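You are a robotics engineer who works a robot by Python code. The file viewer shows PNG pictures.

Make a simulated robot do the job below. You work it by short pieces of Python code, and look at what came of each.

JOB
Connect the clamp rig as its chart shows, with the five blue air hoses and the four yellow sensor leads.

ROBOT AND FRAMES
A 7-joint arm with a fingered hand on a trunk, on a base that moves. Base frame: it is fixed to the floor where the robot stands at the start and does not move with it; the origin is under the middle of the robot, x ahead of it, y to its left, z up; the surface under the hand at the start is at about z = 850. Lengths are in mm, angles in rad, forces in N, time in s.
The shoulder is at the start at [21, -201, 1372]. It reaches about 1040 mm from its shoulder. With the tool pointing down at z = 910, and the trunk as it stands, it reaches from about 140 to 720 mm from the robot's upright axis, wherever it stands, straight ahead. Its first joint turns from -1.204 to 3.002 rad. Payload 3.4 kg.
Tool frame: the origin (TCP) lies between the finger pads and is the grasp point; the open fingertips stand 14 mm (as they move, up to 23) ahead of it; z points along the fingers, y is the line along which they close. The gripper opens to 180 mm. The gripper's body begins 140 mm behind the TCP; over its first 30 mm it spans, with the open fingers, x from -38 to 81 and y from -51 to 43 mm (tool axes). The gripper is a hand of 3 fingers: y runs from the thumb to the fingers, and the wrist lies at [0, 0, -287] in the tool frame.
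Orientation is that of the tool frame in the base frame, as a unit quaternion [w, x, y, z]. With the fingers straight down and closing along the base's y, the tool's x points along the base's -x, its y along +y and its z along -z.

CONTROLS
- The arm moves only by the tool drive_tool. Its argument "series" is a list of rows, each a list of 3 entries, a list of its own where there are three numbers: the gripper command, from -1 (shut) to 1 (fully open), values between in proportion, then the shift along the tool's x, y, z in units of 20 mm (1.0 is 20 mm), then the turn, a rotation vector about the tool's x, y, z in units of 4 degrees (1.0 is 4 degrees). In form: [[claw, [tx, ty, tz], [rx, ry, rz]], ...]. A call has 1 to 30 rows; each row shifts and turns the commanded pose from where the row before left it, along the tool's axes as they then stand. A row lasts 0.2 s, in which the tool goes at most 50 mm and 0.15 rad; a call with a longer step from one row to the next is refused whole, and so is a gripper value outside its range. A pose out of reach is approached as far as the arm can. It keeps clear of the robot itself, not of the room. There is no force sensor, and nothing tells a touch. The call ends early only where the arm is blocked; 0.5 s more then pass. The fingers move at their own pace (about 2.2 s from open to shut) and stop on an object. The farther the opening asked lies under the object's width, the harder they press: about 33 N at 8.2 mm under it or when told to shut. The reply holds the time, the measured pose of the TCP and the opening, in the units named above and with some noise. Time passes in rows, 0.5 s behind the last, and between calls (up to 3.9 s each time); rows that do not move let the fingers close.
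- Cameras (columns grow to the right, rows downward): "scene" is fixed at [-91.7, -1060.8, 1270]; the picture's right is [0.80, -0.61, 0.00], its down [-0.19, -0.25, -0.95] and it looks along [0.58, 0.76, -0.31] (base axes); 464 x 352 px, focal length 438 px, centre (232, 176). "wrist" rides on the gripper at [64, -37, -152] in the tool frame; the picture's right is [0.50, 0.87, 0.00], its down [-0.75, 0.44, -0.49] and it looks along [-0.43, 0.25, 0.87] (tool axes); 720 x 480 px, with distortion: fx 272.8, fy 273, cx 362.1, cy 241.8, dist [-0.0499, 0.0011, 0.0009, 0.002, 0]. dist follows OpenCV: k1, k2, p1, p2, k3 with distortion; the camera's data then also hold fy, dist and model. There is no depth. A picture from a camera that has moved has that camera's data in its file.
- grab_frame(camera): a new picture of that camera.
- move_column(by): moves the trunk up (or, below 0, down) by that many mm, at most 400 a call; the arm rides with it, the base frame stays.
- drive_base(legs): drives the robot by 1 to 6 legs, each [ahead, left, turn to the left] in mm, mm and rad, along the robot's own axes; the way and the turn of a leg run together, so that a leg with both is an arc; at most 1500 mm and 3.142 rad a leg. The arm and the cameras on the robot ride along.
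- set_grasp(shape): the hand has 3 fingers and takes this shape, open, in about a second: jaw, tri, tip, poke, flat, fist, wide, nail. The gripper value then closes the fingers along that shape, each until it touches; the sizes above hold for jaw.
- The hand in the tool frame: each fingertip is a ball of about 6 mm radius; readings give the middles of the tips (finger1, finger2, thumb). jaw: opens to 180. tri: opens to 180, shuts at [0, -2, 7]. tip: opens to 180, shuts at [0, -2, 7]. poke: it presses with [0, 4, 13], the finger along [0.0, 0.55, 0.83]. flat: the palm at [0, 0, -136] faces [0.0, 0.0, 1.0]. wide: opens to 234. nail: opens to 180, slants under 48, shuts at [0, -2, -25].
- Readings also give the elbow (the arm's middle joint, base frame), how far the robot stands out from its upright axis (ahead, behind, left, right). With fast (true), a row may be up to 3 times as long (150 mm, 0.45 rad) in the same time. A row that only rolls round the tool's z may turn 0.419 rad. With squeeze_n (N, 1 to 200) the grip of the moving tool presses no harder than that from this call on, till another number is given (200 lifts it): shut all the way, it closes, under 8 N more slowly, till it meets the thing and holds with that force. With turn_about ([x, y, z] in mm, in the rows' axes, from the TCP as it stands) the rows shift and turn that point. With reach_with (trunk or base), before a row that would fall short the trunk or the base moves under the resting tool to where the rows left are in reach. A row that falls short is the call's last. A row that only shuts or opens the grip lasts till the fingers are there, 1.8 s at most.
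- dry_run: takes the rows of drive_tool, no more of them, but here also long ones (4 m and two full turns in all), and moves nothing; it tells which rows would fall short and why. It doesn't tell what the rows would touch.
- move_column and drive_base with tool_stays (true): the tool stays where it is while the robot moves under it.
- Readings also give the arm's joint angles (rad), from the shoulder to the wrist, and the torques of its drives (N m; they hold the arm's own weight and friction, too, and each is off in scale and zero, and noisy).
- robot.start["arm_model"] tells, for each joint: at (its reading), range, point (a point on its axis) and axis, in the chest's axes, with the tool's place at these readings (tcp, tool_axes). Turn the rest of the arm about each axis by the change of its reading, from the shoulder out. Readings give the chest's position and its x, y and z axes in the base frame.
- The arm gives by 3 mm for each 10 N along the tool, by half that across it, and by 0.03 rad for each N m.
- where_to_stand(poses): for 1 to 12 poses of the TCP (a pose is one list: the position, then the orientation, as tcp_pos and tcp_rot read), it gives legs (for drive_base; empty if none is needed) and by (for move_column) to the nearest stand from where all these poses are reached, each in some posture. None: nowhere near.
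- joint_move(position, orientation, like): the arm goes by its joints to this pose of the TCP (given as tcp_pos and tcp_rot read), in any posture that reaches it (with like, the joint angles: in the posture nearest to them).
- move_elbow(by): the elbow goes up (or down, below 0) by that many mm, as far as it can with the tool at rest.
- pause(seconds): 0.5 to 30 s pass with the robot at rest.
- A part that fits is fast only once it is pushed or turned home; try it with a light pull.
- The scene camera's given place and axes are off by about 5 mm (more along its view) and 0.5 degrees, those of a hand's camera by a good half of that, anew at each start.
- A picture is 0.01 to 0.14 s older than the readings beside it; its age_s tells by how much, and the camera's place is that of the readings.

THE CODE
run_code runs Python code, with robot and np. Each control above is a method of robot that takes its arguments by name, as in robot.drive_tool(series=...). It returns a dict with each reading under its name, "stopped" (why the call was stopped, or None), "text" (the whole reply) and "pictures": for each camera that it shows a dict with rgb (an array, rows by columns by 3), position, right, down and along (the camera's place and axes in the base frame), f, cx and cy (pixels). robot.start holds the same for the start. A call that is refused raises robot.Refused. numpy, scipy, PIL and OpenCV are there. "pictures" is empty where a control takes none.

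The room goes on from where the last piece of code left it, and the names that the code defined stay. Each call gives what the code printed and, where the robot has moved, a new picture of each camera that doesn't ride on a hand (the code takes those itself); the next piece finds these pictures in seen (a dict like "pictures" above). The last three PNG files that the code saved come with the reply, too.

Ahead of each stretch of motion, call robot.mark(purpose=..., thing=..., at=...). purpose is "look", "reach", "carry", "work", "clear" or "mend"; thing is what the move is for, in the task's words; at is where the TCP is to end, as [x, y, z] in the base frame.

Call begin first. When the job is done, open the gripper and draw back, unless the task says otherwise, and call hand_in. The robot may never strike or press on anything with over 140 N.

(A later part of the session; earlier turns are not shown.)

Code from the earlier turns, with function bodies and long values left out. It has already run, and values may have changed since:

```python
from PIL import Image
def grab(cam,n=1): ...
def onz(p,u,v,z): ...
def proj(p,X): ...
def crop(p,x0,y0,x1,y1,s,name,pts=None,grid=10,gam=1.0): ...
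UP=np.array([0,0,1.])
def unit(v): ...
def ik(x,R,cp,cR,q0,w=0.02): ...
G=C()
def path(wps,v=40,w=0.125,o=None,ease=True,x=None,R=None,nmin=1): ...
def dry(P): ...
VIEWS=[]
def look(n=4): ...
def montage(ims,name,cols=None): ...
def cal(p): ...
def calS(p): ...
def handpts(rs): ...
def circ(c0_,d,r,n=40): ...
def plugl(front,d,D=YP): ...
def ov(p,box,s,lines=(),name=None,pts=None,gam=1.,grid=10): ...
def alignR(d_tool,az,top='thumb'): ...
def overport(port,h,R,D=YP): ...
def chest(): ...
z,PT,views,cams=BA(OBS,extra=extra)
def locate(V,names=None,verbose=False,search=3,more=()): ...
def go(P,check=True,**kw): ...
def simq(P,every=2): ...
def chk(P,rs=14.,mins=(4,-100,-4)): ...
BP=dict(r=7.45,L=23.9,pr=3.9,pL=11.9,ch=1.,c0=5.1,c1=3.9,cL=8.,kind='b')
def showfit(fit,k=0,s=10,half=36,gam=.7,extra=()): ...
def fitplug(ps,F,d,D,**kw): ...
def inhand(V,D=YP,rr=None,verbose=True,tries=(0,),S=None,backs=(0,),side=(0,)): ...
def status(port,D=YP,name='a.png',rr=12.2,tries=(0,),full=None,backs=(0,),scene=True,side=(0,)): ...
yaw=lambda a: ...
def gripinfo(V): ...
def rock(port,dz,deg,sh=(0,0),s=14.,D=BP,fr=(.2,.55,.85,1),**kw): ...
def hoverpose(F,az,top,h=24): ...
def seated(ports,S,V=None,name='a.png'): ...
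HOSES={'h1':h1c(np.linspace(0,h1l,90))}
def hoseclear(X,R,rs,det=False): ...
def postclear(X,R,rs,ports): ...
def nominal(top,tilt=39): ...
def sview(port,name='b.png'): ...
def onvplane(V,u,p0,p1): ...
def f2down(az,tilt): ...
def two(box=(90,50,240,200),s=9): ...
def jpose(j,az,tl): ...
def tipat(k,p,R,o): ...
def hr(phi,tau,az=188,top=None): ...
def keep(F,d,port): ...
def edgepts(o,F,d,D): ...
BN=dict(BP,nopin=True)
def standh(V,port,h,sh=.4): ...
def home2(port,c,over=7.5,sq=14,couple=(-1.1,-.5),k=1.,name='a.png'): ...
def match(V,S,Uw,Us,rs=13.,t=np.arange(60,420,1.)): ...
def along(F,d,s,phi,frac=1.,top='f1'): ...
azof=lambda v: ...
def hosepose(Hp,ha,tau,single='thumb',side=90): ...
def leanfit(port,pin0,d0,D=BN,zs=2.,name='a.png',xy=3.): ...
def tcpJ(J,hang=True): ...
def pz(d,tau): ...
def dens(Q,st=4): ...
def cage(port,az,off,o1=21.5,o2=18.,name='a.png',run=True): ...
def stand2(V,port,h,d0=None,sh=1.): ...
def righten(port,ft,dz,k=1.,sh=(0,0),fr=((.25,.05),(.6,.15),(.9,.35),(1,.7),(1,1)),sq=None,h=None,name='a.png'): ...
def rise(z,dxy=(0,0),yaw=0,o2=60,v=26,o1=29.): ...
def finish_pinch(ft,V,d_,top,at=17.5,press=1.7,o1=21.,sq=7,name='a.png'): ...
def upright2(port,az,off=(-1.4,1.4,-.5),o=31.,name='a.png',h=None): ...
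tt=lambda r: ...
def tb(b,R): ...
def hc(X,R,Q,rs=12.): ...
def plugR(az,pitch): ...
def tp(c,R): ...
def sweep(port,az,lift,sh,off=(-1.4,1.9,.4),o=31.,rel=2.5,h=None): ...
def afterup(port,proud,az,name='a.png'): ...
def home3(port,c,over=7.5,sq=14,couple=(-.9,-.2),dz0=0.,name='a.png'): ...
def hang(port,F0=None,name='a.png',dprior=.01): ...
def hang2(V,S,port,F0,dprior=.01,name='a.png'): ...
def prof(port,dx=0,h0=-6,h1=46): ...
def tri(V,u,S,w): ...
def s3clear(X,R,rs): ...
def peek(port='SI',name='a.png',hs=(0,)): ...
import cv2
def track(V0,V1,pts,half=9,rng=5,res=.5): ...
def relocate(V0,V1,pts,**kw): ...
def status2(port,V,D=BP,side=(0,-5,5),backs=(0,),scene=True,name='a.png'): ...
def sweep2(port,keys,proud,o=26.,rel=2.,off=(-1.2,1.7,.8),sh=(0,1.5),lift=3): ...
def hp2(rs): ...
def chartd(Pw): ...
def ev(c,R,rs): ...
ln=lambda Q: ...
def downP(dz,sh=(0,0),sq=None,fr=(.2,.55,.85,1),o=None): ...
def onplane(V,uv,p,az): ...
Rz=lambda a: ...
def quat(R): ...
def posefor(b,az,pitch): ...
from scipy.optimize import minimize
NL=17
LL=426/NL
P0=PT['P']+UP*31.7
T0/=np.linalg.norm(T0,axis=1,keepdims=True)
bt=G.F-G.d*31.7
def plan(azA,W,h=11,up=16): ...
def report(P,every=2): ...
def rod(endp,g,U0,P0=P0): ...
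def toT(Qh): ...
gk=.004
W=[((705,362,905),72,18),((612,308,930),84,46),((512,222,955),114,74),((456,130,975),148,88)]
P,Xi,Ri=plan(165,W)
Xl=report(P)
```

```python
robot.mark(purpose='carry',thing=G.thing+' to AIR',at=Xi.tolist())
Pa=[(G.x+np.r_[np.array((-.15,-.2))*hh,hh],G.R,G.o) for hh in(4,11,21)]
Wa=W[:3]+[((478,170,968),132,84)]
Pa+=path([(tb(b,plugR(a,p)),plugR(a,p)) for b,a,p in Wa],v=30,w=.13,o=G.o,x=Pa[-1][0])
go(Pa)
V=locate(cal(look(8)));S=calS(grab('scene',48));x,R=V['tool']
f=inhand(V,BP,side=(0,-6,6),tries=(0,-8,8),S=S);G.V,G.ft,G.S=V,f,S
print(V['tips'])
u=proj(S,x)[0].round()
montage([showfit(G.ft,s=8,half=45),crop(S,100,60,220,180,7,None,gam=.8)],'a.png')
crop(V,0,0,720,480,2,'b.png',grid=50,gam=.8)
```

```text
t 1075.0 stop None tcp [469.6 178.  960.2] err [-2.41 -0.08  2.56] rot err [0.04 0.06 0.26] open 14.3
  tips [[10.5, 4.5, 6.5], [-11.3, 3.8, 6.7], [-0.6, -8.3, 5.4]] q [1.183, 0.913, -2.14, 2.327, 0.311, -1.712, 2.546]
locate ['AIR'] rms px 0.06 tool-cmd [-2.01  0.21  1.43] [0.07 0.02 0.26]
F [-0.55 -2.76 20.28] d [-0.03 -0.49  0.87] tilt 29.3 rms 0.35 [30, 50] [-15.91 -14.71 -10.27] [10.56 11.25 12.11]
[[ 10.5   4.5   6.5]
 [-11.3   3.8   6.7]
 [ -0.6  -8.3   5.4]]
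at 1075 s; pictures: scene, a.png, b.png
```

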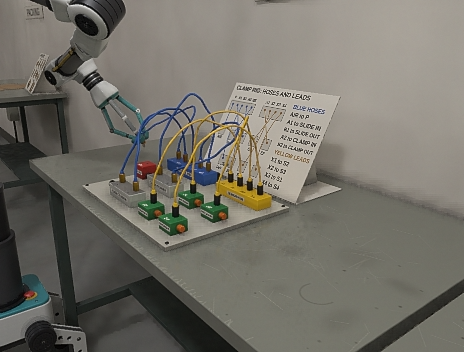

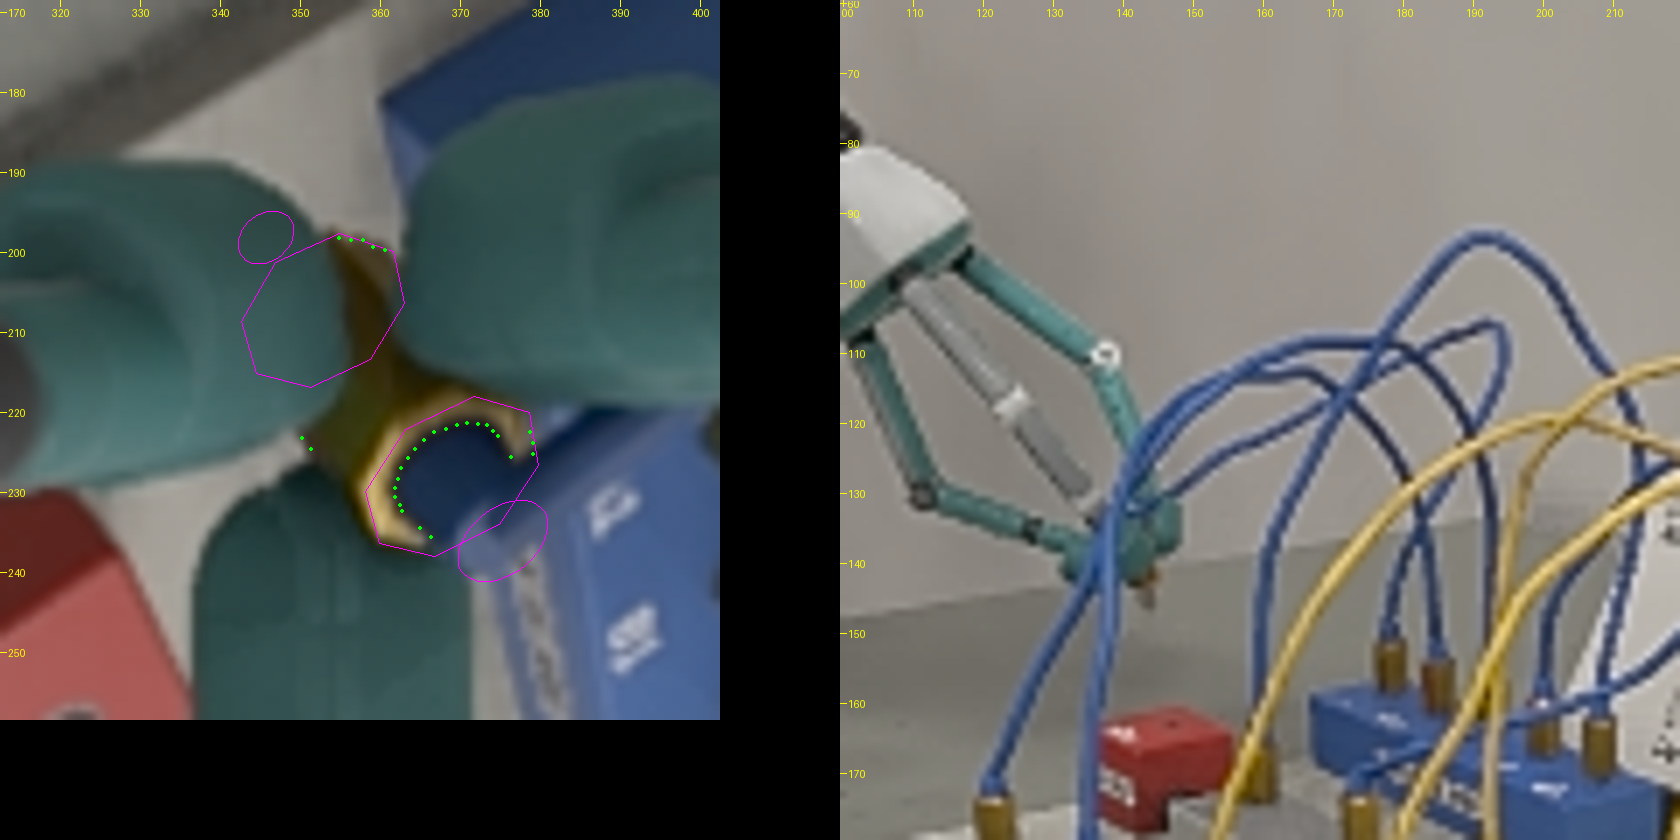

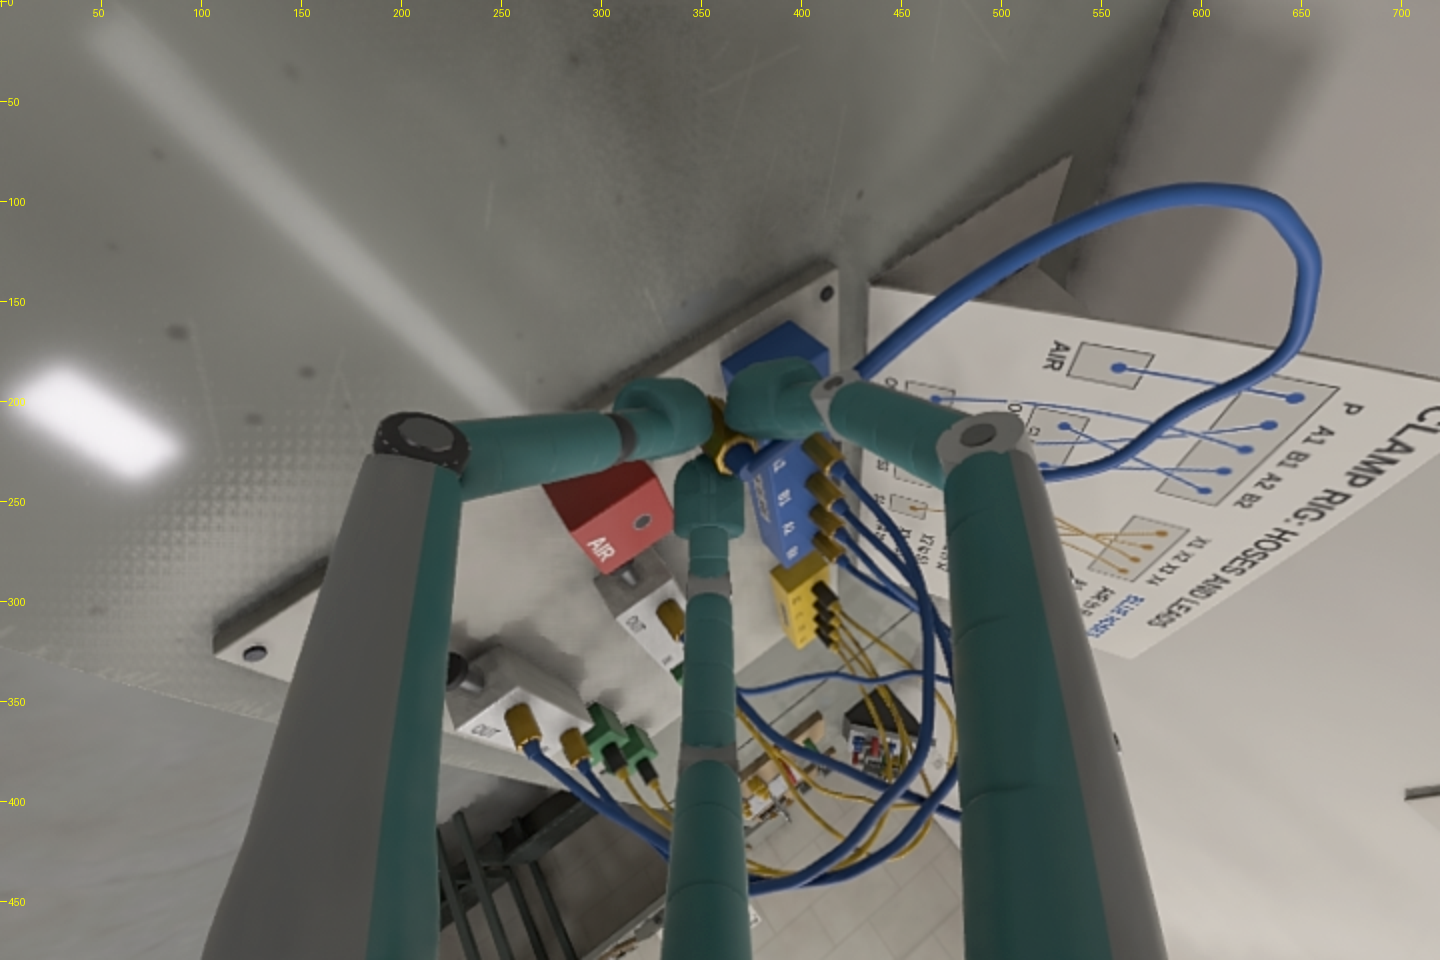

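```python
G.F,G.d=f['F'],f['d'];gripinfo(V);bt=G.F-G.d*31.7
for azA in(178,188,198):
    Ri=alignR(G.d,azA,'thumb');Xi=overport(PT['AIR'],11,Ri,BP)-np.array([-1.5,.3,1.3])
    Rm=alignR(G.d,132+(azA-132)*.65,'thumb')
    P=path([(tb((452,118,972),Rm),Rm),(Xi+UP*9+[0,4,0],Ri),(Xi,Ri)],v=20,w=.11,o=G.o)
    print(azA,len(P),dry(P)[:30].replace('\n',' '),hoseclear(Xi,Ri,12)['h4'],hoseclear(Xi,Ri,12)['h3'],hoseclear(Xi-UP*25,Ri,20)['h4']);simq(P,20)
```

```text
tip radii [11.4 11.9  8.3] plug at tip plane: along top -4.7 side -0.1
178 9 every row is in reach fingerti [106, 46, 107, 60, 151] [125, 63, 100, 65, 151] [108, 57, 111, 56, 150]
0 [ 1.17  0.98 -2.14  2.33  0.26 -1.64  2.48] 0.0 0.0 [ 272.  -42. 1325.] [ 335.  289. 1185.]
8 [ 1.08  1.56 -2.06  2.27  0.12 -0.69  1.52] 0.0 0.0 [  83. -124. 1405.] [ 299.   78. 1194.]
188 11 every row is in reach fingerti [104, 39, 90, 47, 136] [115, 57, 83, 53, 134] [104, 49, 94, 42, 135]
0 [ 1.17  0.97 -2.14  2.33  0.26 -1.65  2.48] 0.0 0.0 [ 274.  -40. 1324.] [ 336.  290. 1184.]
10 [ 1.06  1.59 -2.02  2.23  0.2  -0.55  1.28] 0.0 0.0 [  71. -125. 1412.] [ 303.   52. 1194.]
198 13 every row is in reach fingerti [94, 31, 73, 35, 120] [104, 50, 65, 40, 116] [94, 40, 77, 29, 117]
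0 [ 1.17  0.97 -2.14  2.33  0.26 -1.65  2.48] 0.0 0.0 [ 275.  -39. 1323.] [ 336.  292. 1184.]
12 [ 1.04  1.61 -1.97  2.21  0.38 -0.44  0.96] 0.0 0.0 [  65. -125. 1417.] [ 310.   28. 1194.]
at 1075 s; pictures: scene
```

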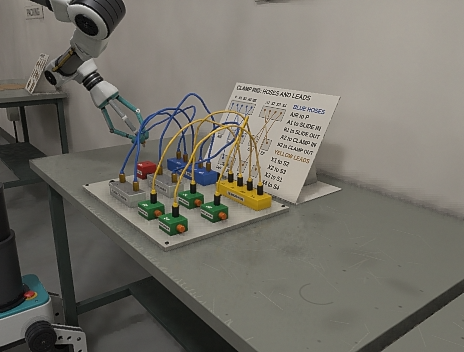

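```python
azA=188
Ri=alignR(G.d,azA,'thumb');Xi=overport(PT['AIR'],12,Ri,BP)-np.array([-1.5,.3,1.3])
Rm=alignR(G.d,132+(azA-132)*.65,'thumb')
P=path([(tb((452,118,972),Rm),Rm),(Xi+UP*9+[0,4,0],Ri),(Xi,Ri)],v=20,w=.11,o=G.o)
robot.mark(purpose='carry',thing=G.thing+' to AIR',at=Xi.tolist())
go(P);status('AIR',BP,tries=(0,-6,6),side=(0,-6,6),full='b.png');gripinfo(G.V);print(G.V['tips'])
```

```text
t 1077.7 stop None tcp [440.2  81.9 944.6] err [ 0.2  -0.1  -0.04] rot err [0.18 0.19 0.15] open 14.3
  tips [[10.5, 4.5, 6.5], [-11.3, 3.8, 6.7], [-0.6, -8.3, 5.4]] q [1.196, 1.59, -2.15, 2.258, 0.215, -0.585, 1.271]
locate [] rms px 0.00 tool-cmd [-0.62 -0.7   1.19] [0.17 0.17 0.08]
F [-0.76 -3.46 21.18] d [-0.02 -0.5   0.86] tilt 30.2 rms 0.22 [31, 47] [-16.96 -15.9  -11.21] [10.86 10.98 12.11]
pin-port [ 0.43 -1.05 10.74] (wrist only [ 3.7  -0.61 10.71] ) dir [-0.02  0.01 -1.  ]
tip radii [11.4 11.9  8.3] plug at tip plane: along top -4.8 side -0.4
[[ 10.5   4.5   6.5]
 [-11.3   3.8   6.7]
 [ -0.6  -8.3   5.4]]
at 1078 s; pictures: scene, a.png, b.png
```

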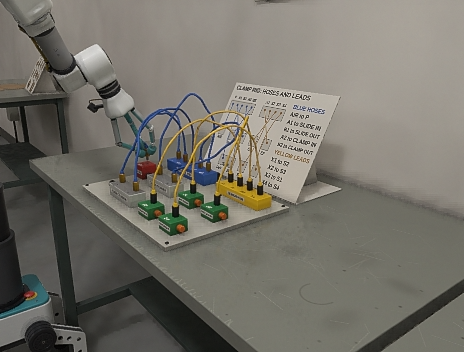

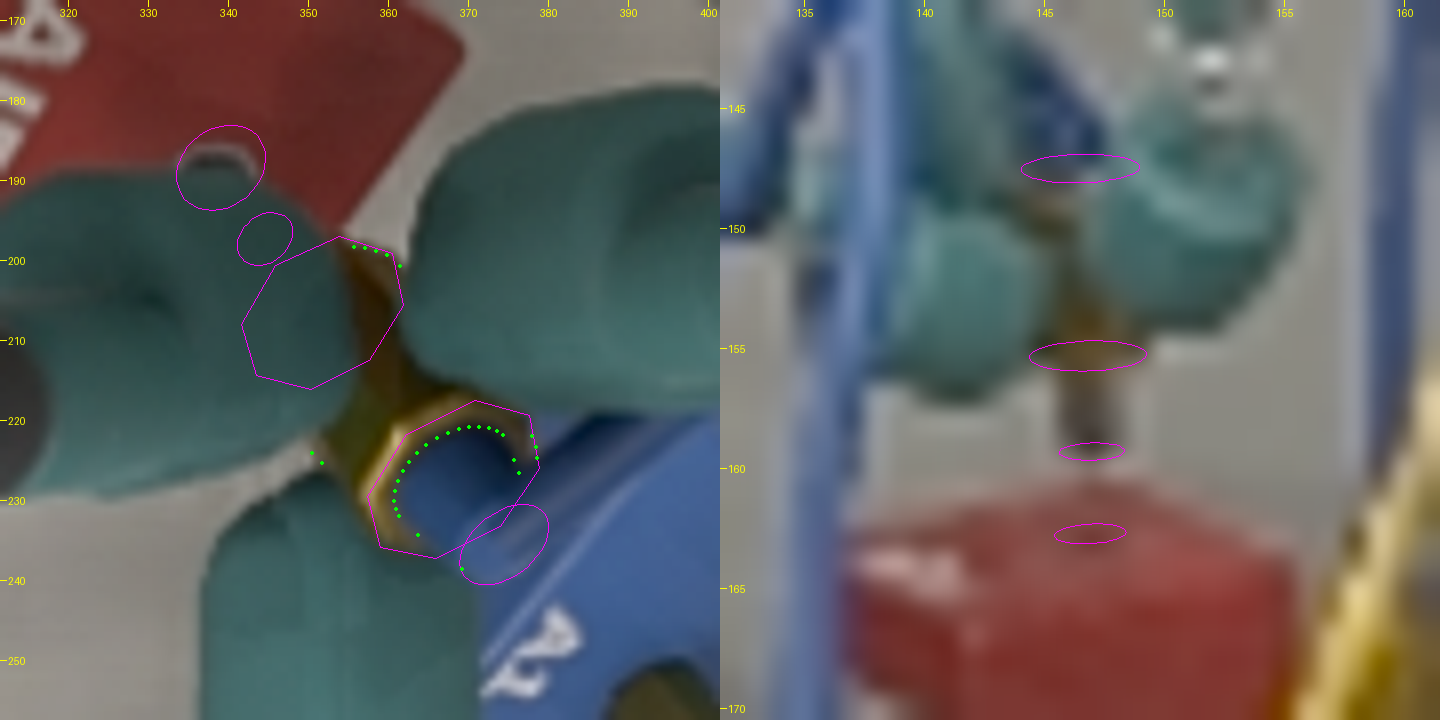

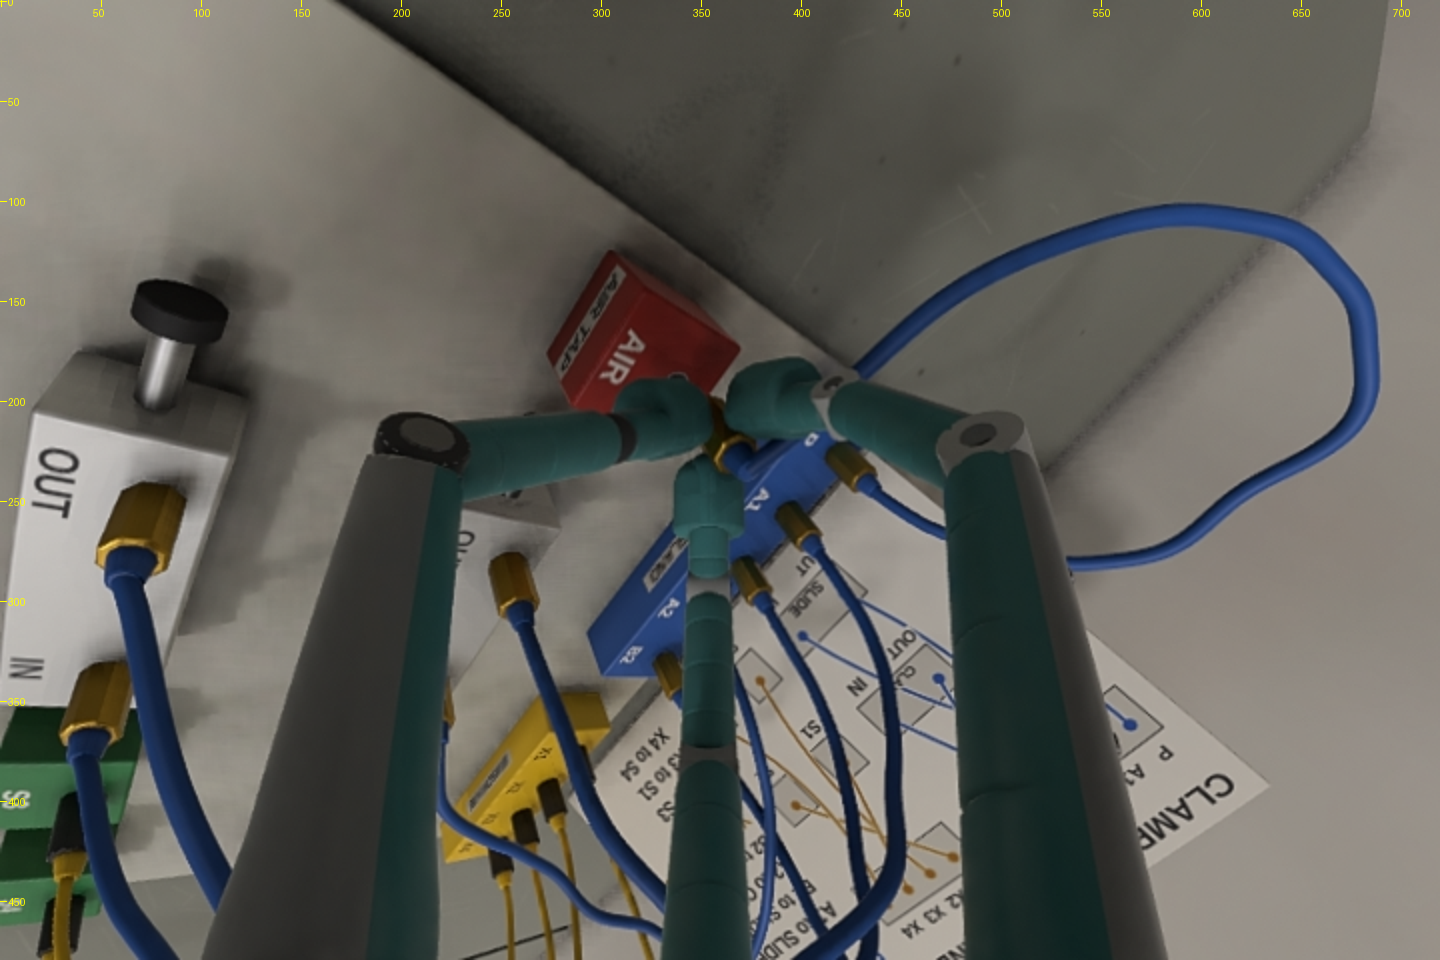

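```python
# reference: a stored view in which the AIR hole was fully seen
iref=[i for i in range(len(VIEWS)) if np.linalg.norm(VIEWS[i]['cmd'][0]-[558.3,88.2,925.])<.1][-1]
VA0=locate(cal(VIEWS[iref]))
g=np.arange(-32,32.01,.25);X_,Y_=np.meshgrid(g,g)
def ortho(V):
    Qq=np.c_[X_.ravel()+PT['AIR'][0],Y_.ravel()+PT['AIR'][1],np.full(X_.size,902.7)];U=proj(V,Qq).reshape(len(g),len(g),2).astype(np.float32)
    return Image.fromarray(cv2.remap(V['rgb'],U[...,0],U[...,1],cv2.INTER_CUBIC)).resize((640,640),Image.BICUBIC)
V1=cal(look(16))
FA=[np.array(p) for p in([425.,83,902.7],[420.,104,902.7],[463.,106,902.7],[427,93,902.7])]
V=relocate(VA0,V1,FA,half=7,rng=5)
montage([ortho(VA0),ortho(V)],'a.png')
ov(V,(322,175,357,205),24,[circ(PT['AIR'],UP,4.65)],'b.png',gam=.7,grid=5)
```

```text
locate ['AIR'] rms px 0.03 tool-cmd [-0.25  2.02  2.9 ] [ 0.4  -0.46 -0.13]
[425.  83. 903.] 0.96 [ 0.41 -2.79]
[427.  93. 903.] 0.82 [ 0.43 -2.86]
locate ['scrT0', 'scrT1'] rms px 0.05 tool-cmd [-0.86  2.03  0.9 ] [0.18 0.17 0.08]
at 1078 s; pictures: a.png, b.png
```

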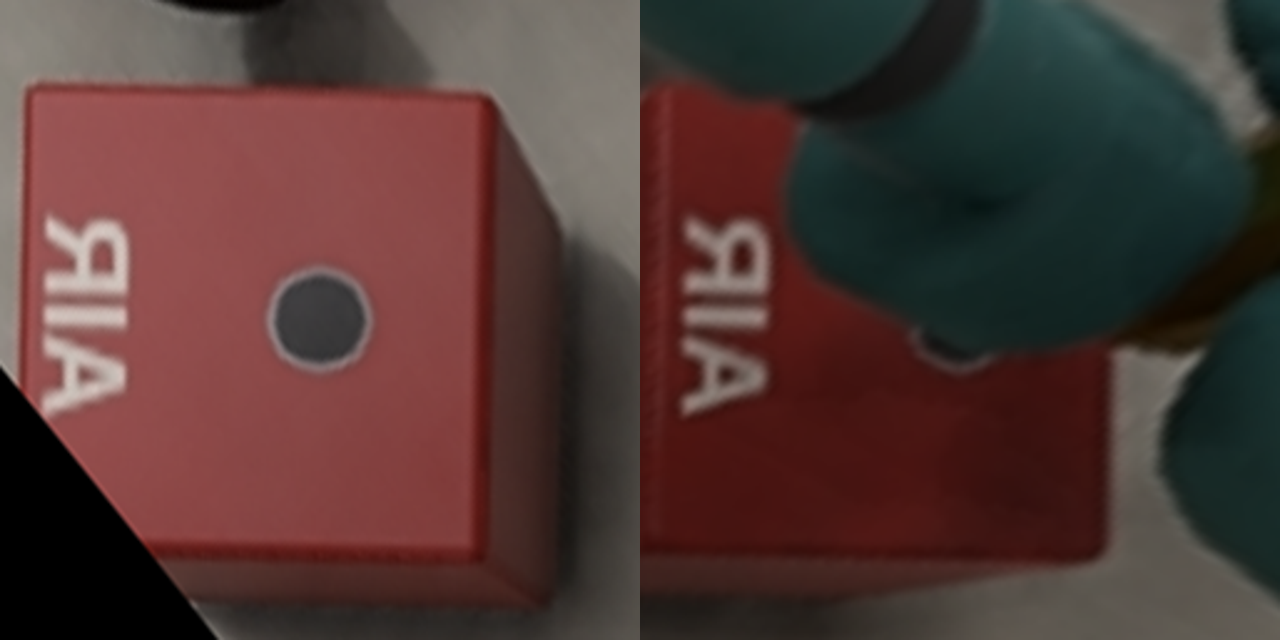

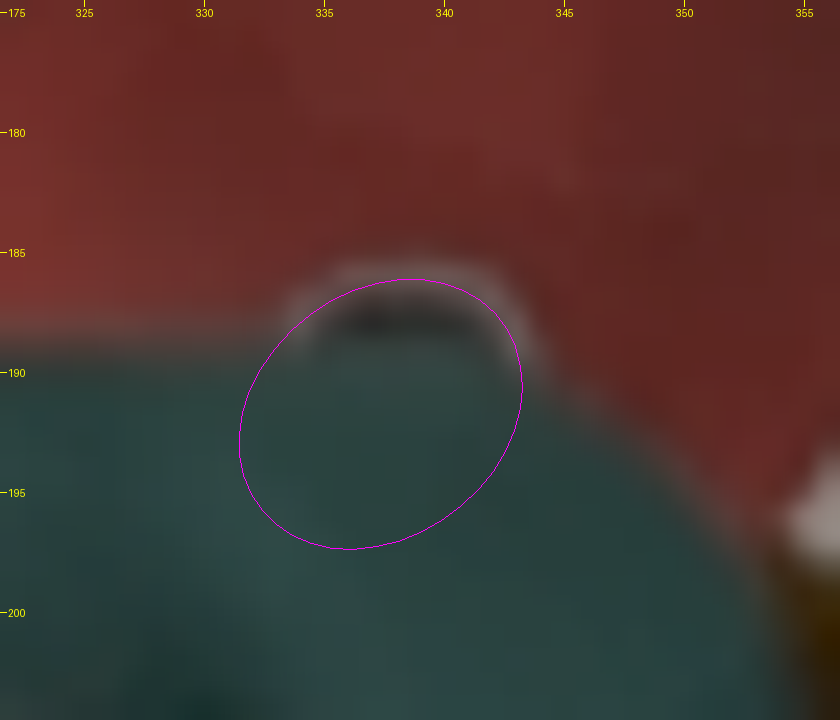

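```python
VA1=V
status2('AIR',V);sview('AIR')
```

```text
F [-1.07 -2.69 22.03] d [-0.03 -0.48  0.88] tilt 28.6 rms 0.19 [29, 42] [-17.39 -16.28 -11.93] [11.16 10.8  12.89]
pin-port [ 1.65  1.58 10.07] (wrist only [ 2.58  1.6  10.  ] ) dir [ 0.01  0.01 -1.  ]
tip radii [11.4 11.9  8.3] plug at tip plane: along top -5.5 side -0.6
at 1078 s; pictures: a.png, b.png
```

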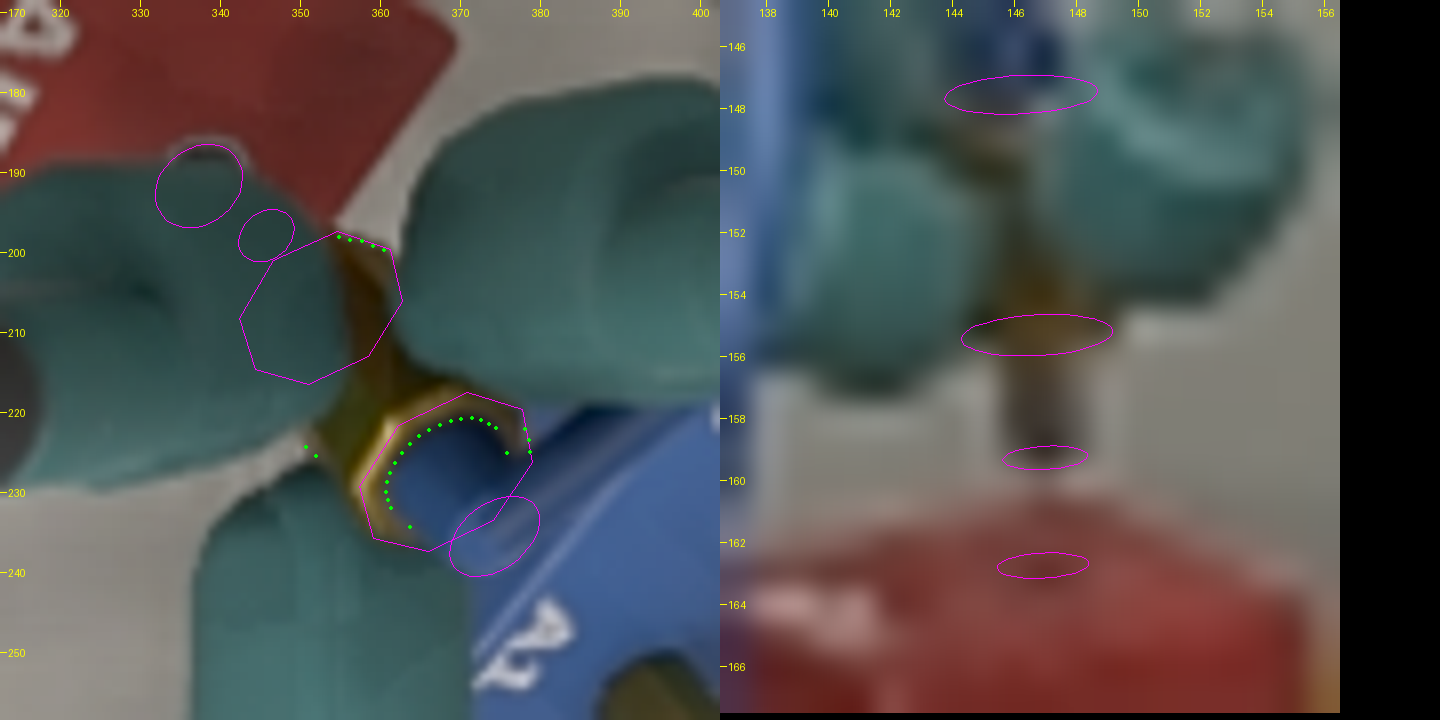

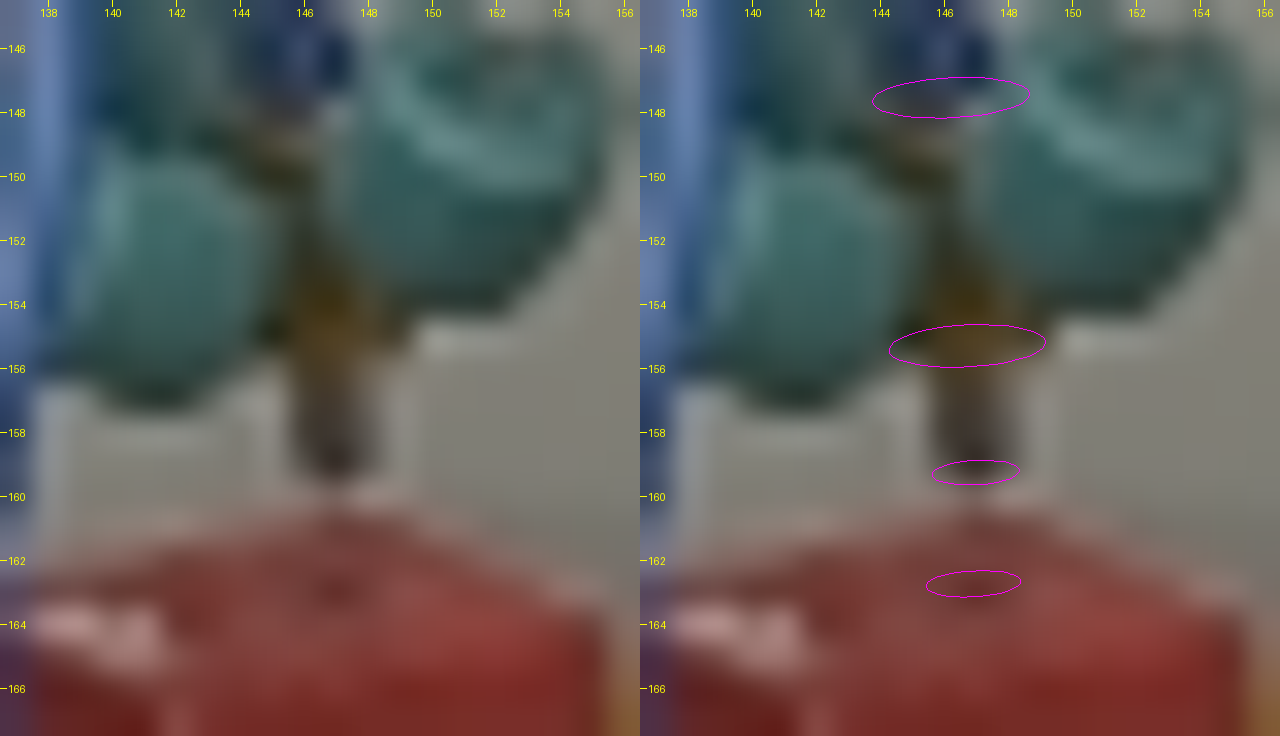

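```python
FA=[np.array(p) for p in([425.,83,902.7],[427,93,902.7],[420.,104,902.7],[461.,106,902.7],[422,88,902.7])]
def downA(dz,sh=(0,0),sq=None,fr=(.2,.55,.85,1),o=None,wig=None):
    V0=G.V;o0=V0['tool'][0]-G.x
    rows=[(G.x+np.r_[np.array(sh)*min(1,2*t),-dz*t]+(0 if wig is None else np.r_[wig[i],0]),G.R,G.o if o is None else o) for i,t in enumerate(fr)]
    go(rows,**({} if sq is None else dict(squeeze_n=sq)))
    V=relocate(VA1,cal(look(16)),FA+FB2,half=7,rng=5);status2('AIR',V,backs=(0,2))
    print('deflection',(V['tool'][0]-G.x).round(1),'hand moved',(V['tool'][0]-V0['tool'][0]).round(1))
    u=proj(G.S,PT['AIR'])[0].round()
    montage([crop(v,320,175,390,245,7,None,gam=.7) for v in(V0,G.V)]+[crop(G.S,u[0]-10,u[1]-17,u[0]+10,u[1]+3,24,None,grid=2,gam=.8)],'b.png')
FB2=[onz(VA1,25,240,897.),onz(VA1,402,220,897.)];print(FB2)
robot.mark(purpose='work',thing=G.thing+' into AIR',at=(G.x+[-1.6,-1.5,-20]).tolist())
downA(7.3,(-1.6,-1.5),fr=(.35,.8,1))
```

```text
[array([300.21, -19.96, 897.  ]), array([530.56,  87.42, 897.  ])]
t 1078.7 stop None tcp [439.1  80.4 936.3] err [ 0.7  -0.1  -1.04] rot err [0.11 0.1  0.13] open 14.3
  tips [[10.5, 4.5, 6.5], [-11.3, 3.8, 6.7], [-0.6, -8.3, 5.4]] q [1.183, 1.58, -2.159, 2.238, 0.18, -0.571, 1.304]
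[425.  83. 903.] 0.88 [-0.01 -3.02]
[427.  93. 903.] 0.98 [ 0.04 -3.02]
[420. 104. 903.] 0.85 [-0.36 -3.07]
[422.  88. 903.] 0.98 [ 0.03 -3.04]
[300. -20. 897.] 0.99 [-0.06 -3.41]
[531.  87. 897.] 0.83 [-0.02 -2.94]
locate ['scrT0', 'scrT1', 'scrT2', 'scrT3', 'scrT4', 'scrT5'] rms px 0.13 tool-cmd [-0.96  1.74  0.35] [ 0.07  0.16 -0.03]
F [-0.12 -2.06 22.05] d [ 0.01 -0.45  0.89] tilt 26.8 rms 0.23 [30, 43] [-16.78 -16.41 -12.06] [10.77 11.22 13.08]
pin-port [0.69 1.2  2.56] (wrist only [1.16 1.   1.97] ) dir [ 0.03  0.04 -1.  ]
tip radii [11.4 11.9  8.3] plug at tip plane: along top -5.5 side -0.2
deflection [-1.   1.7  0.3] hand moved [-1.7 -1.8 -7.9]
at 1079 s; pictures: scene, a.png, b.png
```

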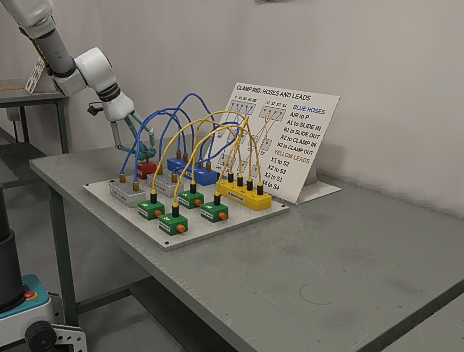

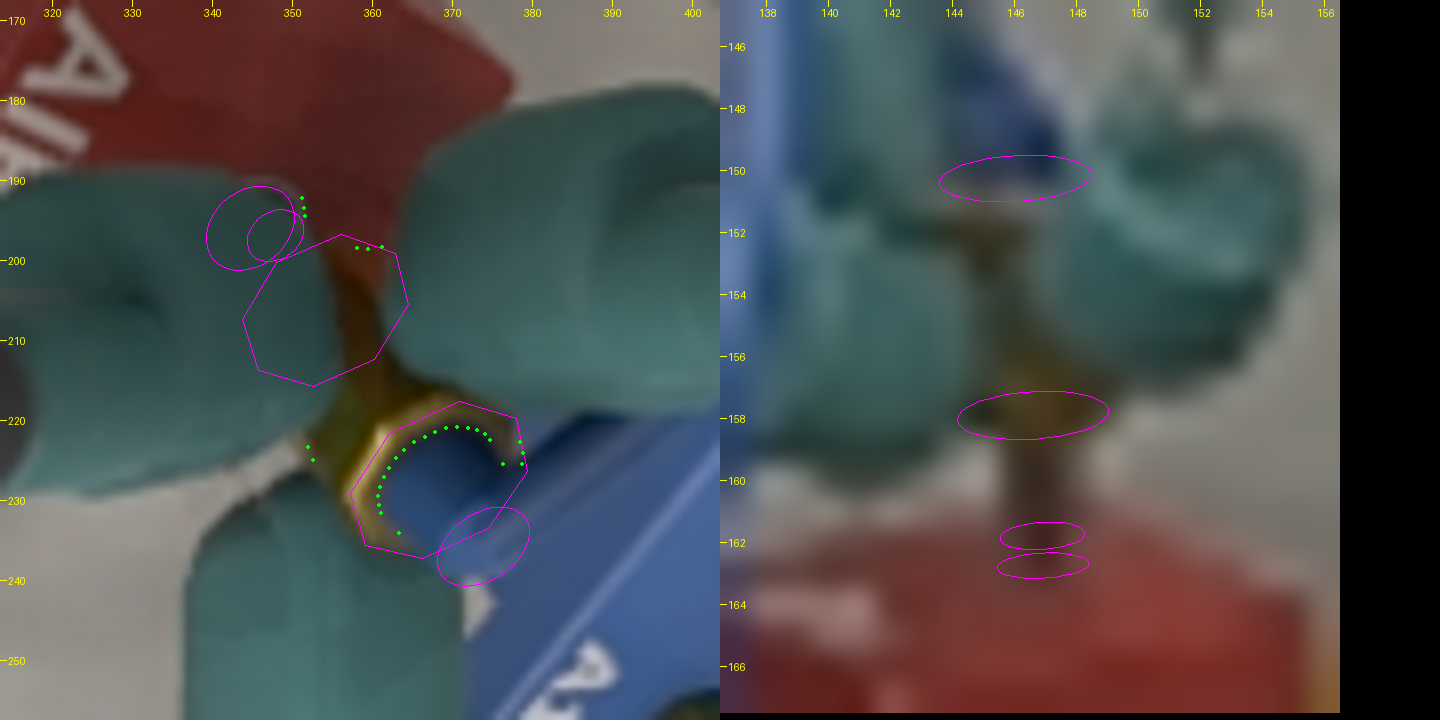

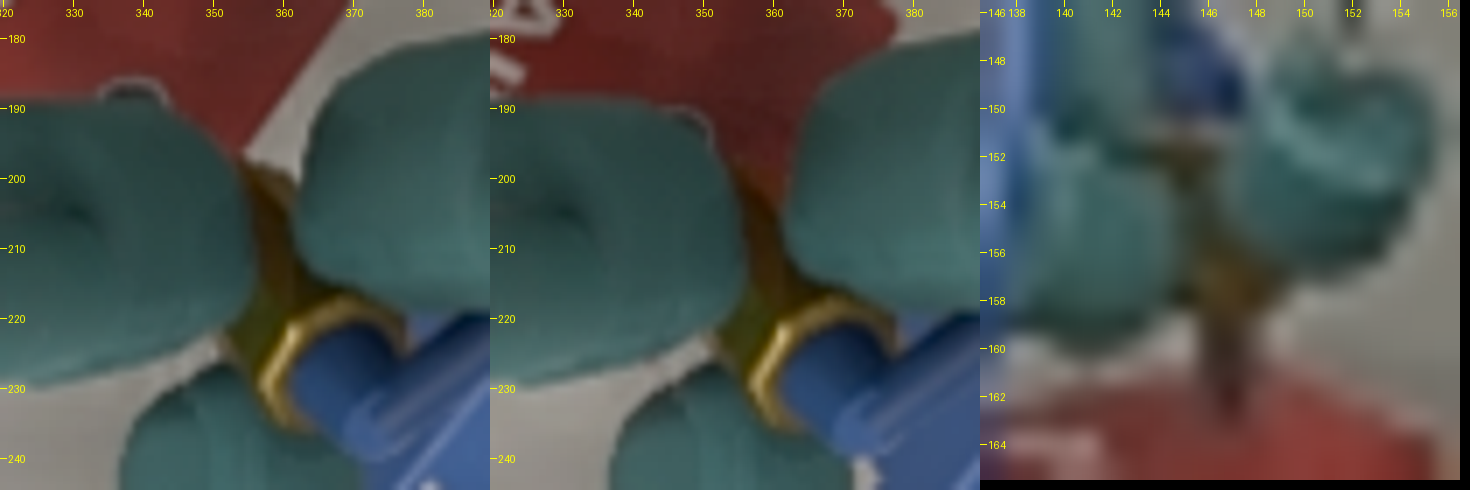

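```python
G.F,G.d=np.array([-1.07,-2.69,22.03]),unit(np.array([-.03,-.48,.88]))
downA(6.6,(-.1,-.2))
```

```text
t 1079.8 stop None tcp [438.7  80.9 930.6] err [ 0.4   0.6  -0.14] rot err [0.13 0.09 0.06] open 14.3
  tips [[10.5, 4.5, 6.5], [-11.3, 3.8, 6.7], [0.1, -7.2, 4.4]] q [1.175, 1.567, -2.164, 2.222, 0.148, -0.562, 1.335]
[427.  93. 903.] 0.95 [ 0.03 -3.76]
[422.  88. 903.] 0.87 [-0.04 -3.78]
[531.  87. 897.] 0.83 [ 0.89 -3.72]
locate ['scrT0', 'scrT1', 'scrT2'] rms px 0.06 tool-cmd [-1.31  3.36  1.88] [-0.01  0.07 -0.01]
F [-0.82 -0.91 22.92] d [-0.02 -0.44  0.9 ] tilt 26.3 rms 0.2 [29, 40] [-17.29 -16.46 -13.83] [11.31 11.14 13.87]
pin-port [ 1.95  1.87 -2.72] (wrist only [ 0.94  1.11 -2.77] ) dir [ 0.05  0.02 -1.  ]
tip radii [11.4 11.9  7.2] plug at tip plane: along top -7.0 side -0.5
deflection [-1.3  3.4  1.9] hand moved [-0.4  1.4 -5.1]
at 1080 s; pictures: scene, a.png, b.png
```

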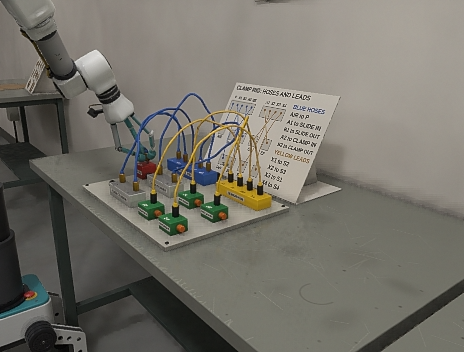

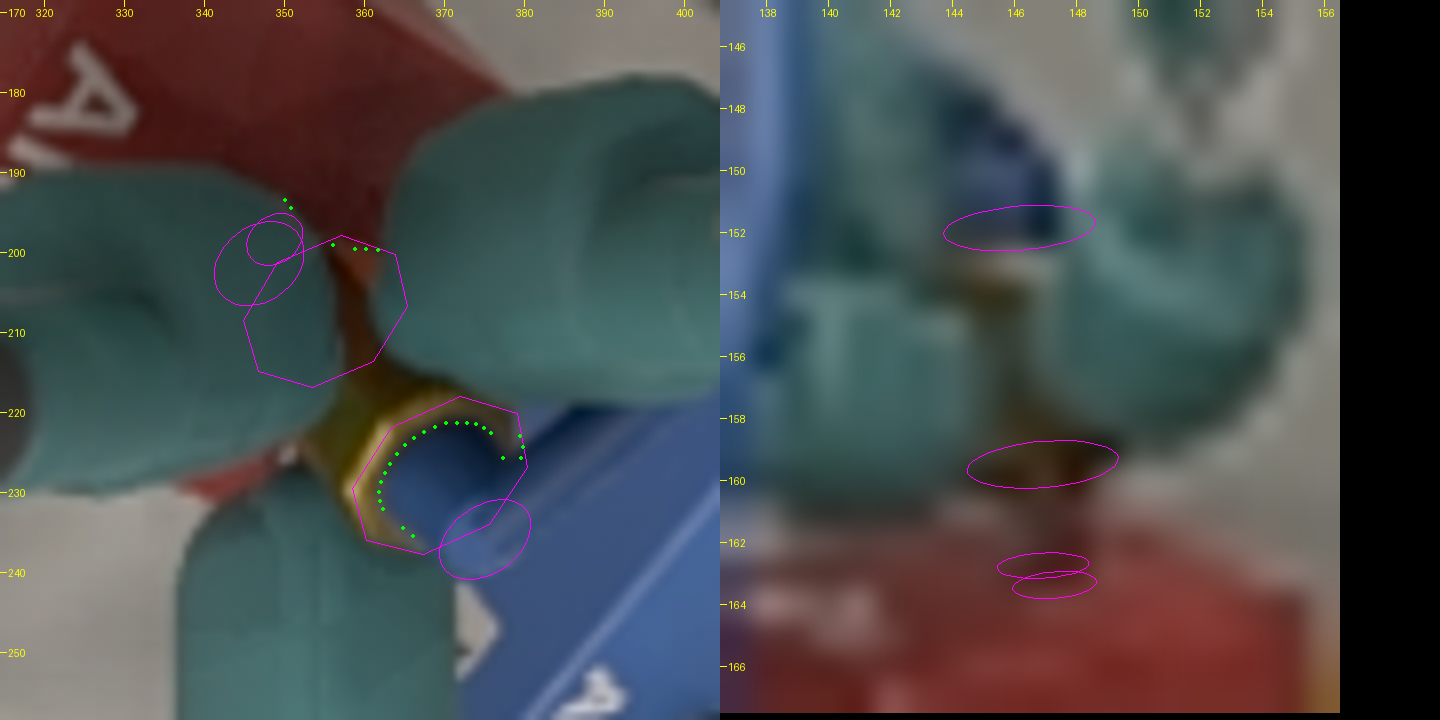

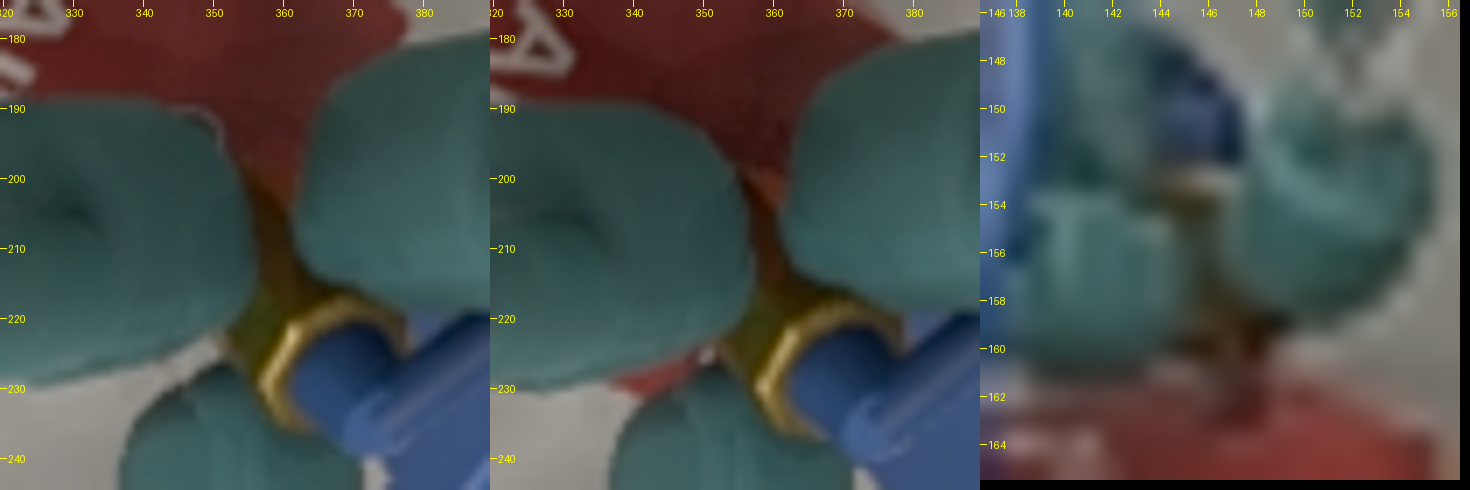

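```python
FB2=[onz(VA1,*uv,z) for uv,z in(((27,240),897.),((14,333),897.),((335,303),897.),((317,327),897.),((309,128),902.7),((367,173),902.7),((275,176),902.7),((290,164),880.))]
V=relocate(VA1,cal(look(24)),FA+FB2,half=7,rng=6);G.V=V;x,R=V['tool']
S=calS(grab('scene',96));u=proj(S,PT['AIR'])[0].round();p=PT['AIR']
def infit(V,S,h,sh=1.):
    def pr(F,d):
        e=p-UP*1.-F;e=e-d*(e@d);return np.r_[e/.3,(F[2]-p[2]-h)/sh]
    f=fitplug([V] if S is None else [V,S],p+UP*h,-UP,BN,prior=pr,rngs=(2.5,2,1.5,1.5));print(h,f['F']-p,f['d'],f['n'],round(f['rms'],2));return f
f=infit(V,None,9.,.3);f2=infit(V,S,9.,1.)
montage([ov(V,(335,185,390,245),12,plugl(f2['F'],f2['d'],BP),gam=.55,grid=5),ov(S,(u[0]-9,u[1]-16,u[0]+9,u[1]+3),38,[circ(p+UP*h,UP,7.1) for h in(9,32.7)]+[circ(p,UP,4.3)],gam=.7,grid=1)],'a.png')
```

```text
[427.  93. 903.] 0.94 [ 0.03 -3.76]
[422.  88. 903.] 0.87 [-0.04 -3.78]
[301. -20. 897.] 0.97 [-1.07 -4.84]
[402. 110. 903.] 0.95 [-1.49 -3.19]
[400.  74. 903.] 0.96 [-1.48 -3.21]
[415.  79. 880.] 0.89 [ 0.01 -3.89]
locate ['scrT0', 'scrT1', 'scrT2', 'scrT3', 'scrT4', 'scrT5'] rms px 0.75 tool-cmd [-0.62  3.09  1.22] [ 0.04  0.14 -0.11]
9.0 [0.2  0.29 9.02] [-0.01 -0.02 -1.  ] [26] 0.27
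9.0 [0.13 0.32 9.19] [-0.01 -0.02 -1.  ] [25, 13] 0.23
at 1080 s; pictures: a.png
```

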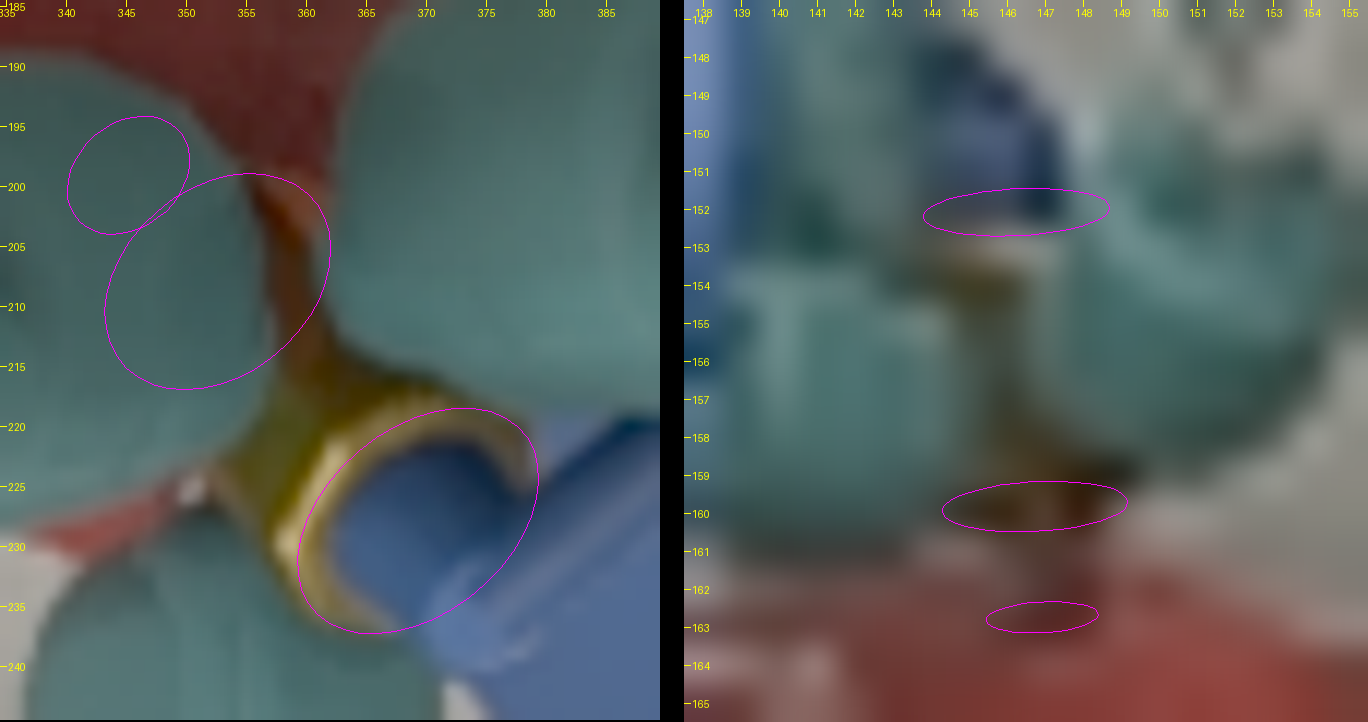

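```python
G.F,G.d=(f2['F']-x)@R,f2['d']@R
def pushA(dz,sh=(0,0),sq=None,fr=(.2,.55,.85,1),wig=None,h=7.):
    V0=G.V
    rows=[(G.x+np.r_[np.array(sh)*min(1,2*t),-dz*t]+(0 if wig is None else np.r_[wig[i],0]),G.R,G.o) for i,t in enumerate(fr)]
    go(rows,**({} if sq is None else dict(squeeze_n=sq)));lookA(h,V0)
def lookA(h,V0=None):
    V=relocate(VA1,cal(look(20)),FA+FB2,half=7,rng=6);G.V=V;S=calS(grab('scene',80));G.S=S;u=proj(S,p)[0].round()
    f2=infit(V,S,h,3.);G.ft=f2
    print('deflection',(V['tool'][0]-G.x).round(1),'hand moved',None if V0 is None else (V['tool'][0]-V0['tool'][0]).round(1),V['tips'].tolist())
    montage([ov(V,(335,185,390,245),12,plugl(f2['F'],f2['d'],BP),gam=.55,grid=5),ov(S,(u[0]-9,u[1]-16,u[0]+9,u[1]+3),38,plugl(f2['F'],f2['d'],BP)[:2]+[circ(p,UP,4.3)],gam=.7,grid=1)],'a.png')
    if V0 is not None:montage([crop(v,320,175,390,245,7,None,gam=.7) for v in(V0,V)]+[crop(S,u[0]-10,u[1]-17,u[0]+10,u[1]+3,24,None,grid=2,gam=.8)],'b.png')
pushA(5.,(.4,0),sq=9)
```

```text
t 1080.9 stop None tcp [438.5  82.2 927.5] err [-0.2   1.9   1.76] rot err [ 0.14 -0.07  0.05] open 13.6
  tips [[10.5, 4.5, 6.5], [-11.3, 3.8, 6.7], [0.2, -4.8, 4.1]] q [1.168, 1.56, -2.168, 2.21, 0.127, -0.552, 1.354]
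[427.  93. 903.] 0.91 [-0.09 -2.3 ]
[422.  88. 903.] 0.87 [-0.11 -2.3 ]
[301. -20. 897.] 0.99 [-0.01 -2.62]
[538. -70. 897.] 0.96 [ 0.68 -2.82]
[402. 110. 903.] 0.93 [-1.81 -1.89]
[400.  74. 903.] 0.93 [-1.79 -1.46]
[415.  79. 880.] 0.83 [ 0.17 -2.32]
locate ['scrT0', 'scrT1', 'scrT2', 'scrT3', 'scrT4', 'scrT5', 'scrT6'] rms px 0.99 tool-cmd [-1.84  2.22  1.46] [ 0.17  0.13 -0.05]
7.0 [0.88 0.17 6.41] [-0.12 -0.03 -0.99] [25, 1] 0.37
deflection [-1.8  2.2  1.5] hand moved [-0.8 -0.9 -4.8] [[10.5, 4.5, 6.5], [-11.3, 3.8, 6.7], [0.2, -4.8, 4.1]]
at 1082 s; pictures: scene, a.png, b.png
```

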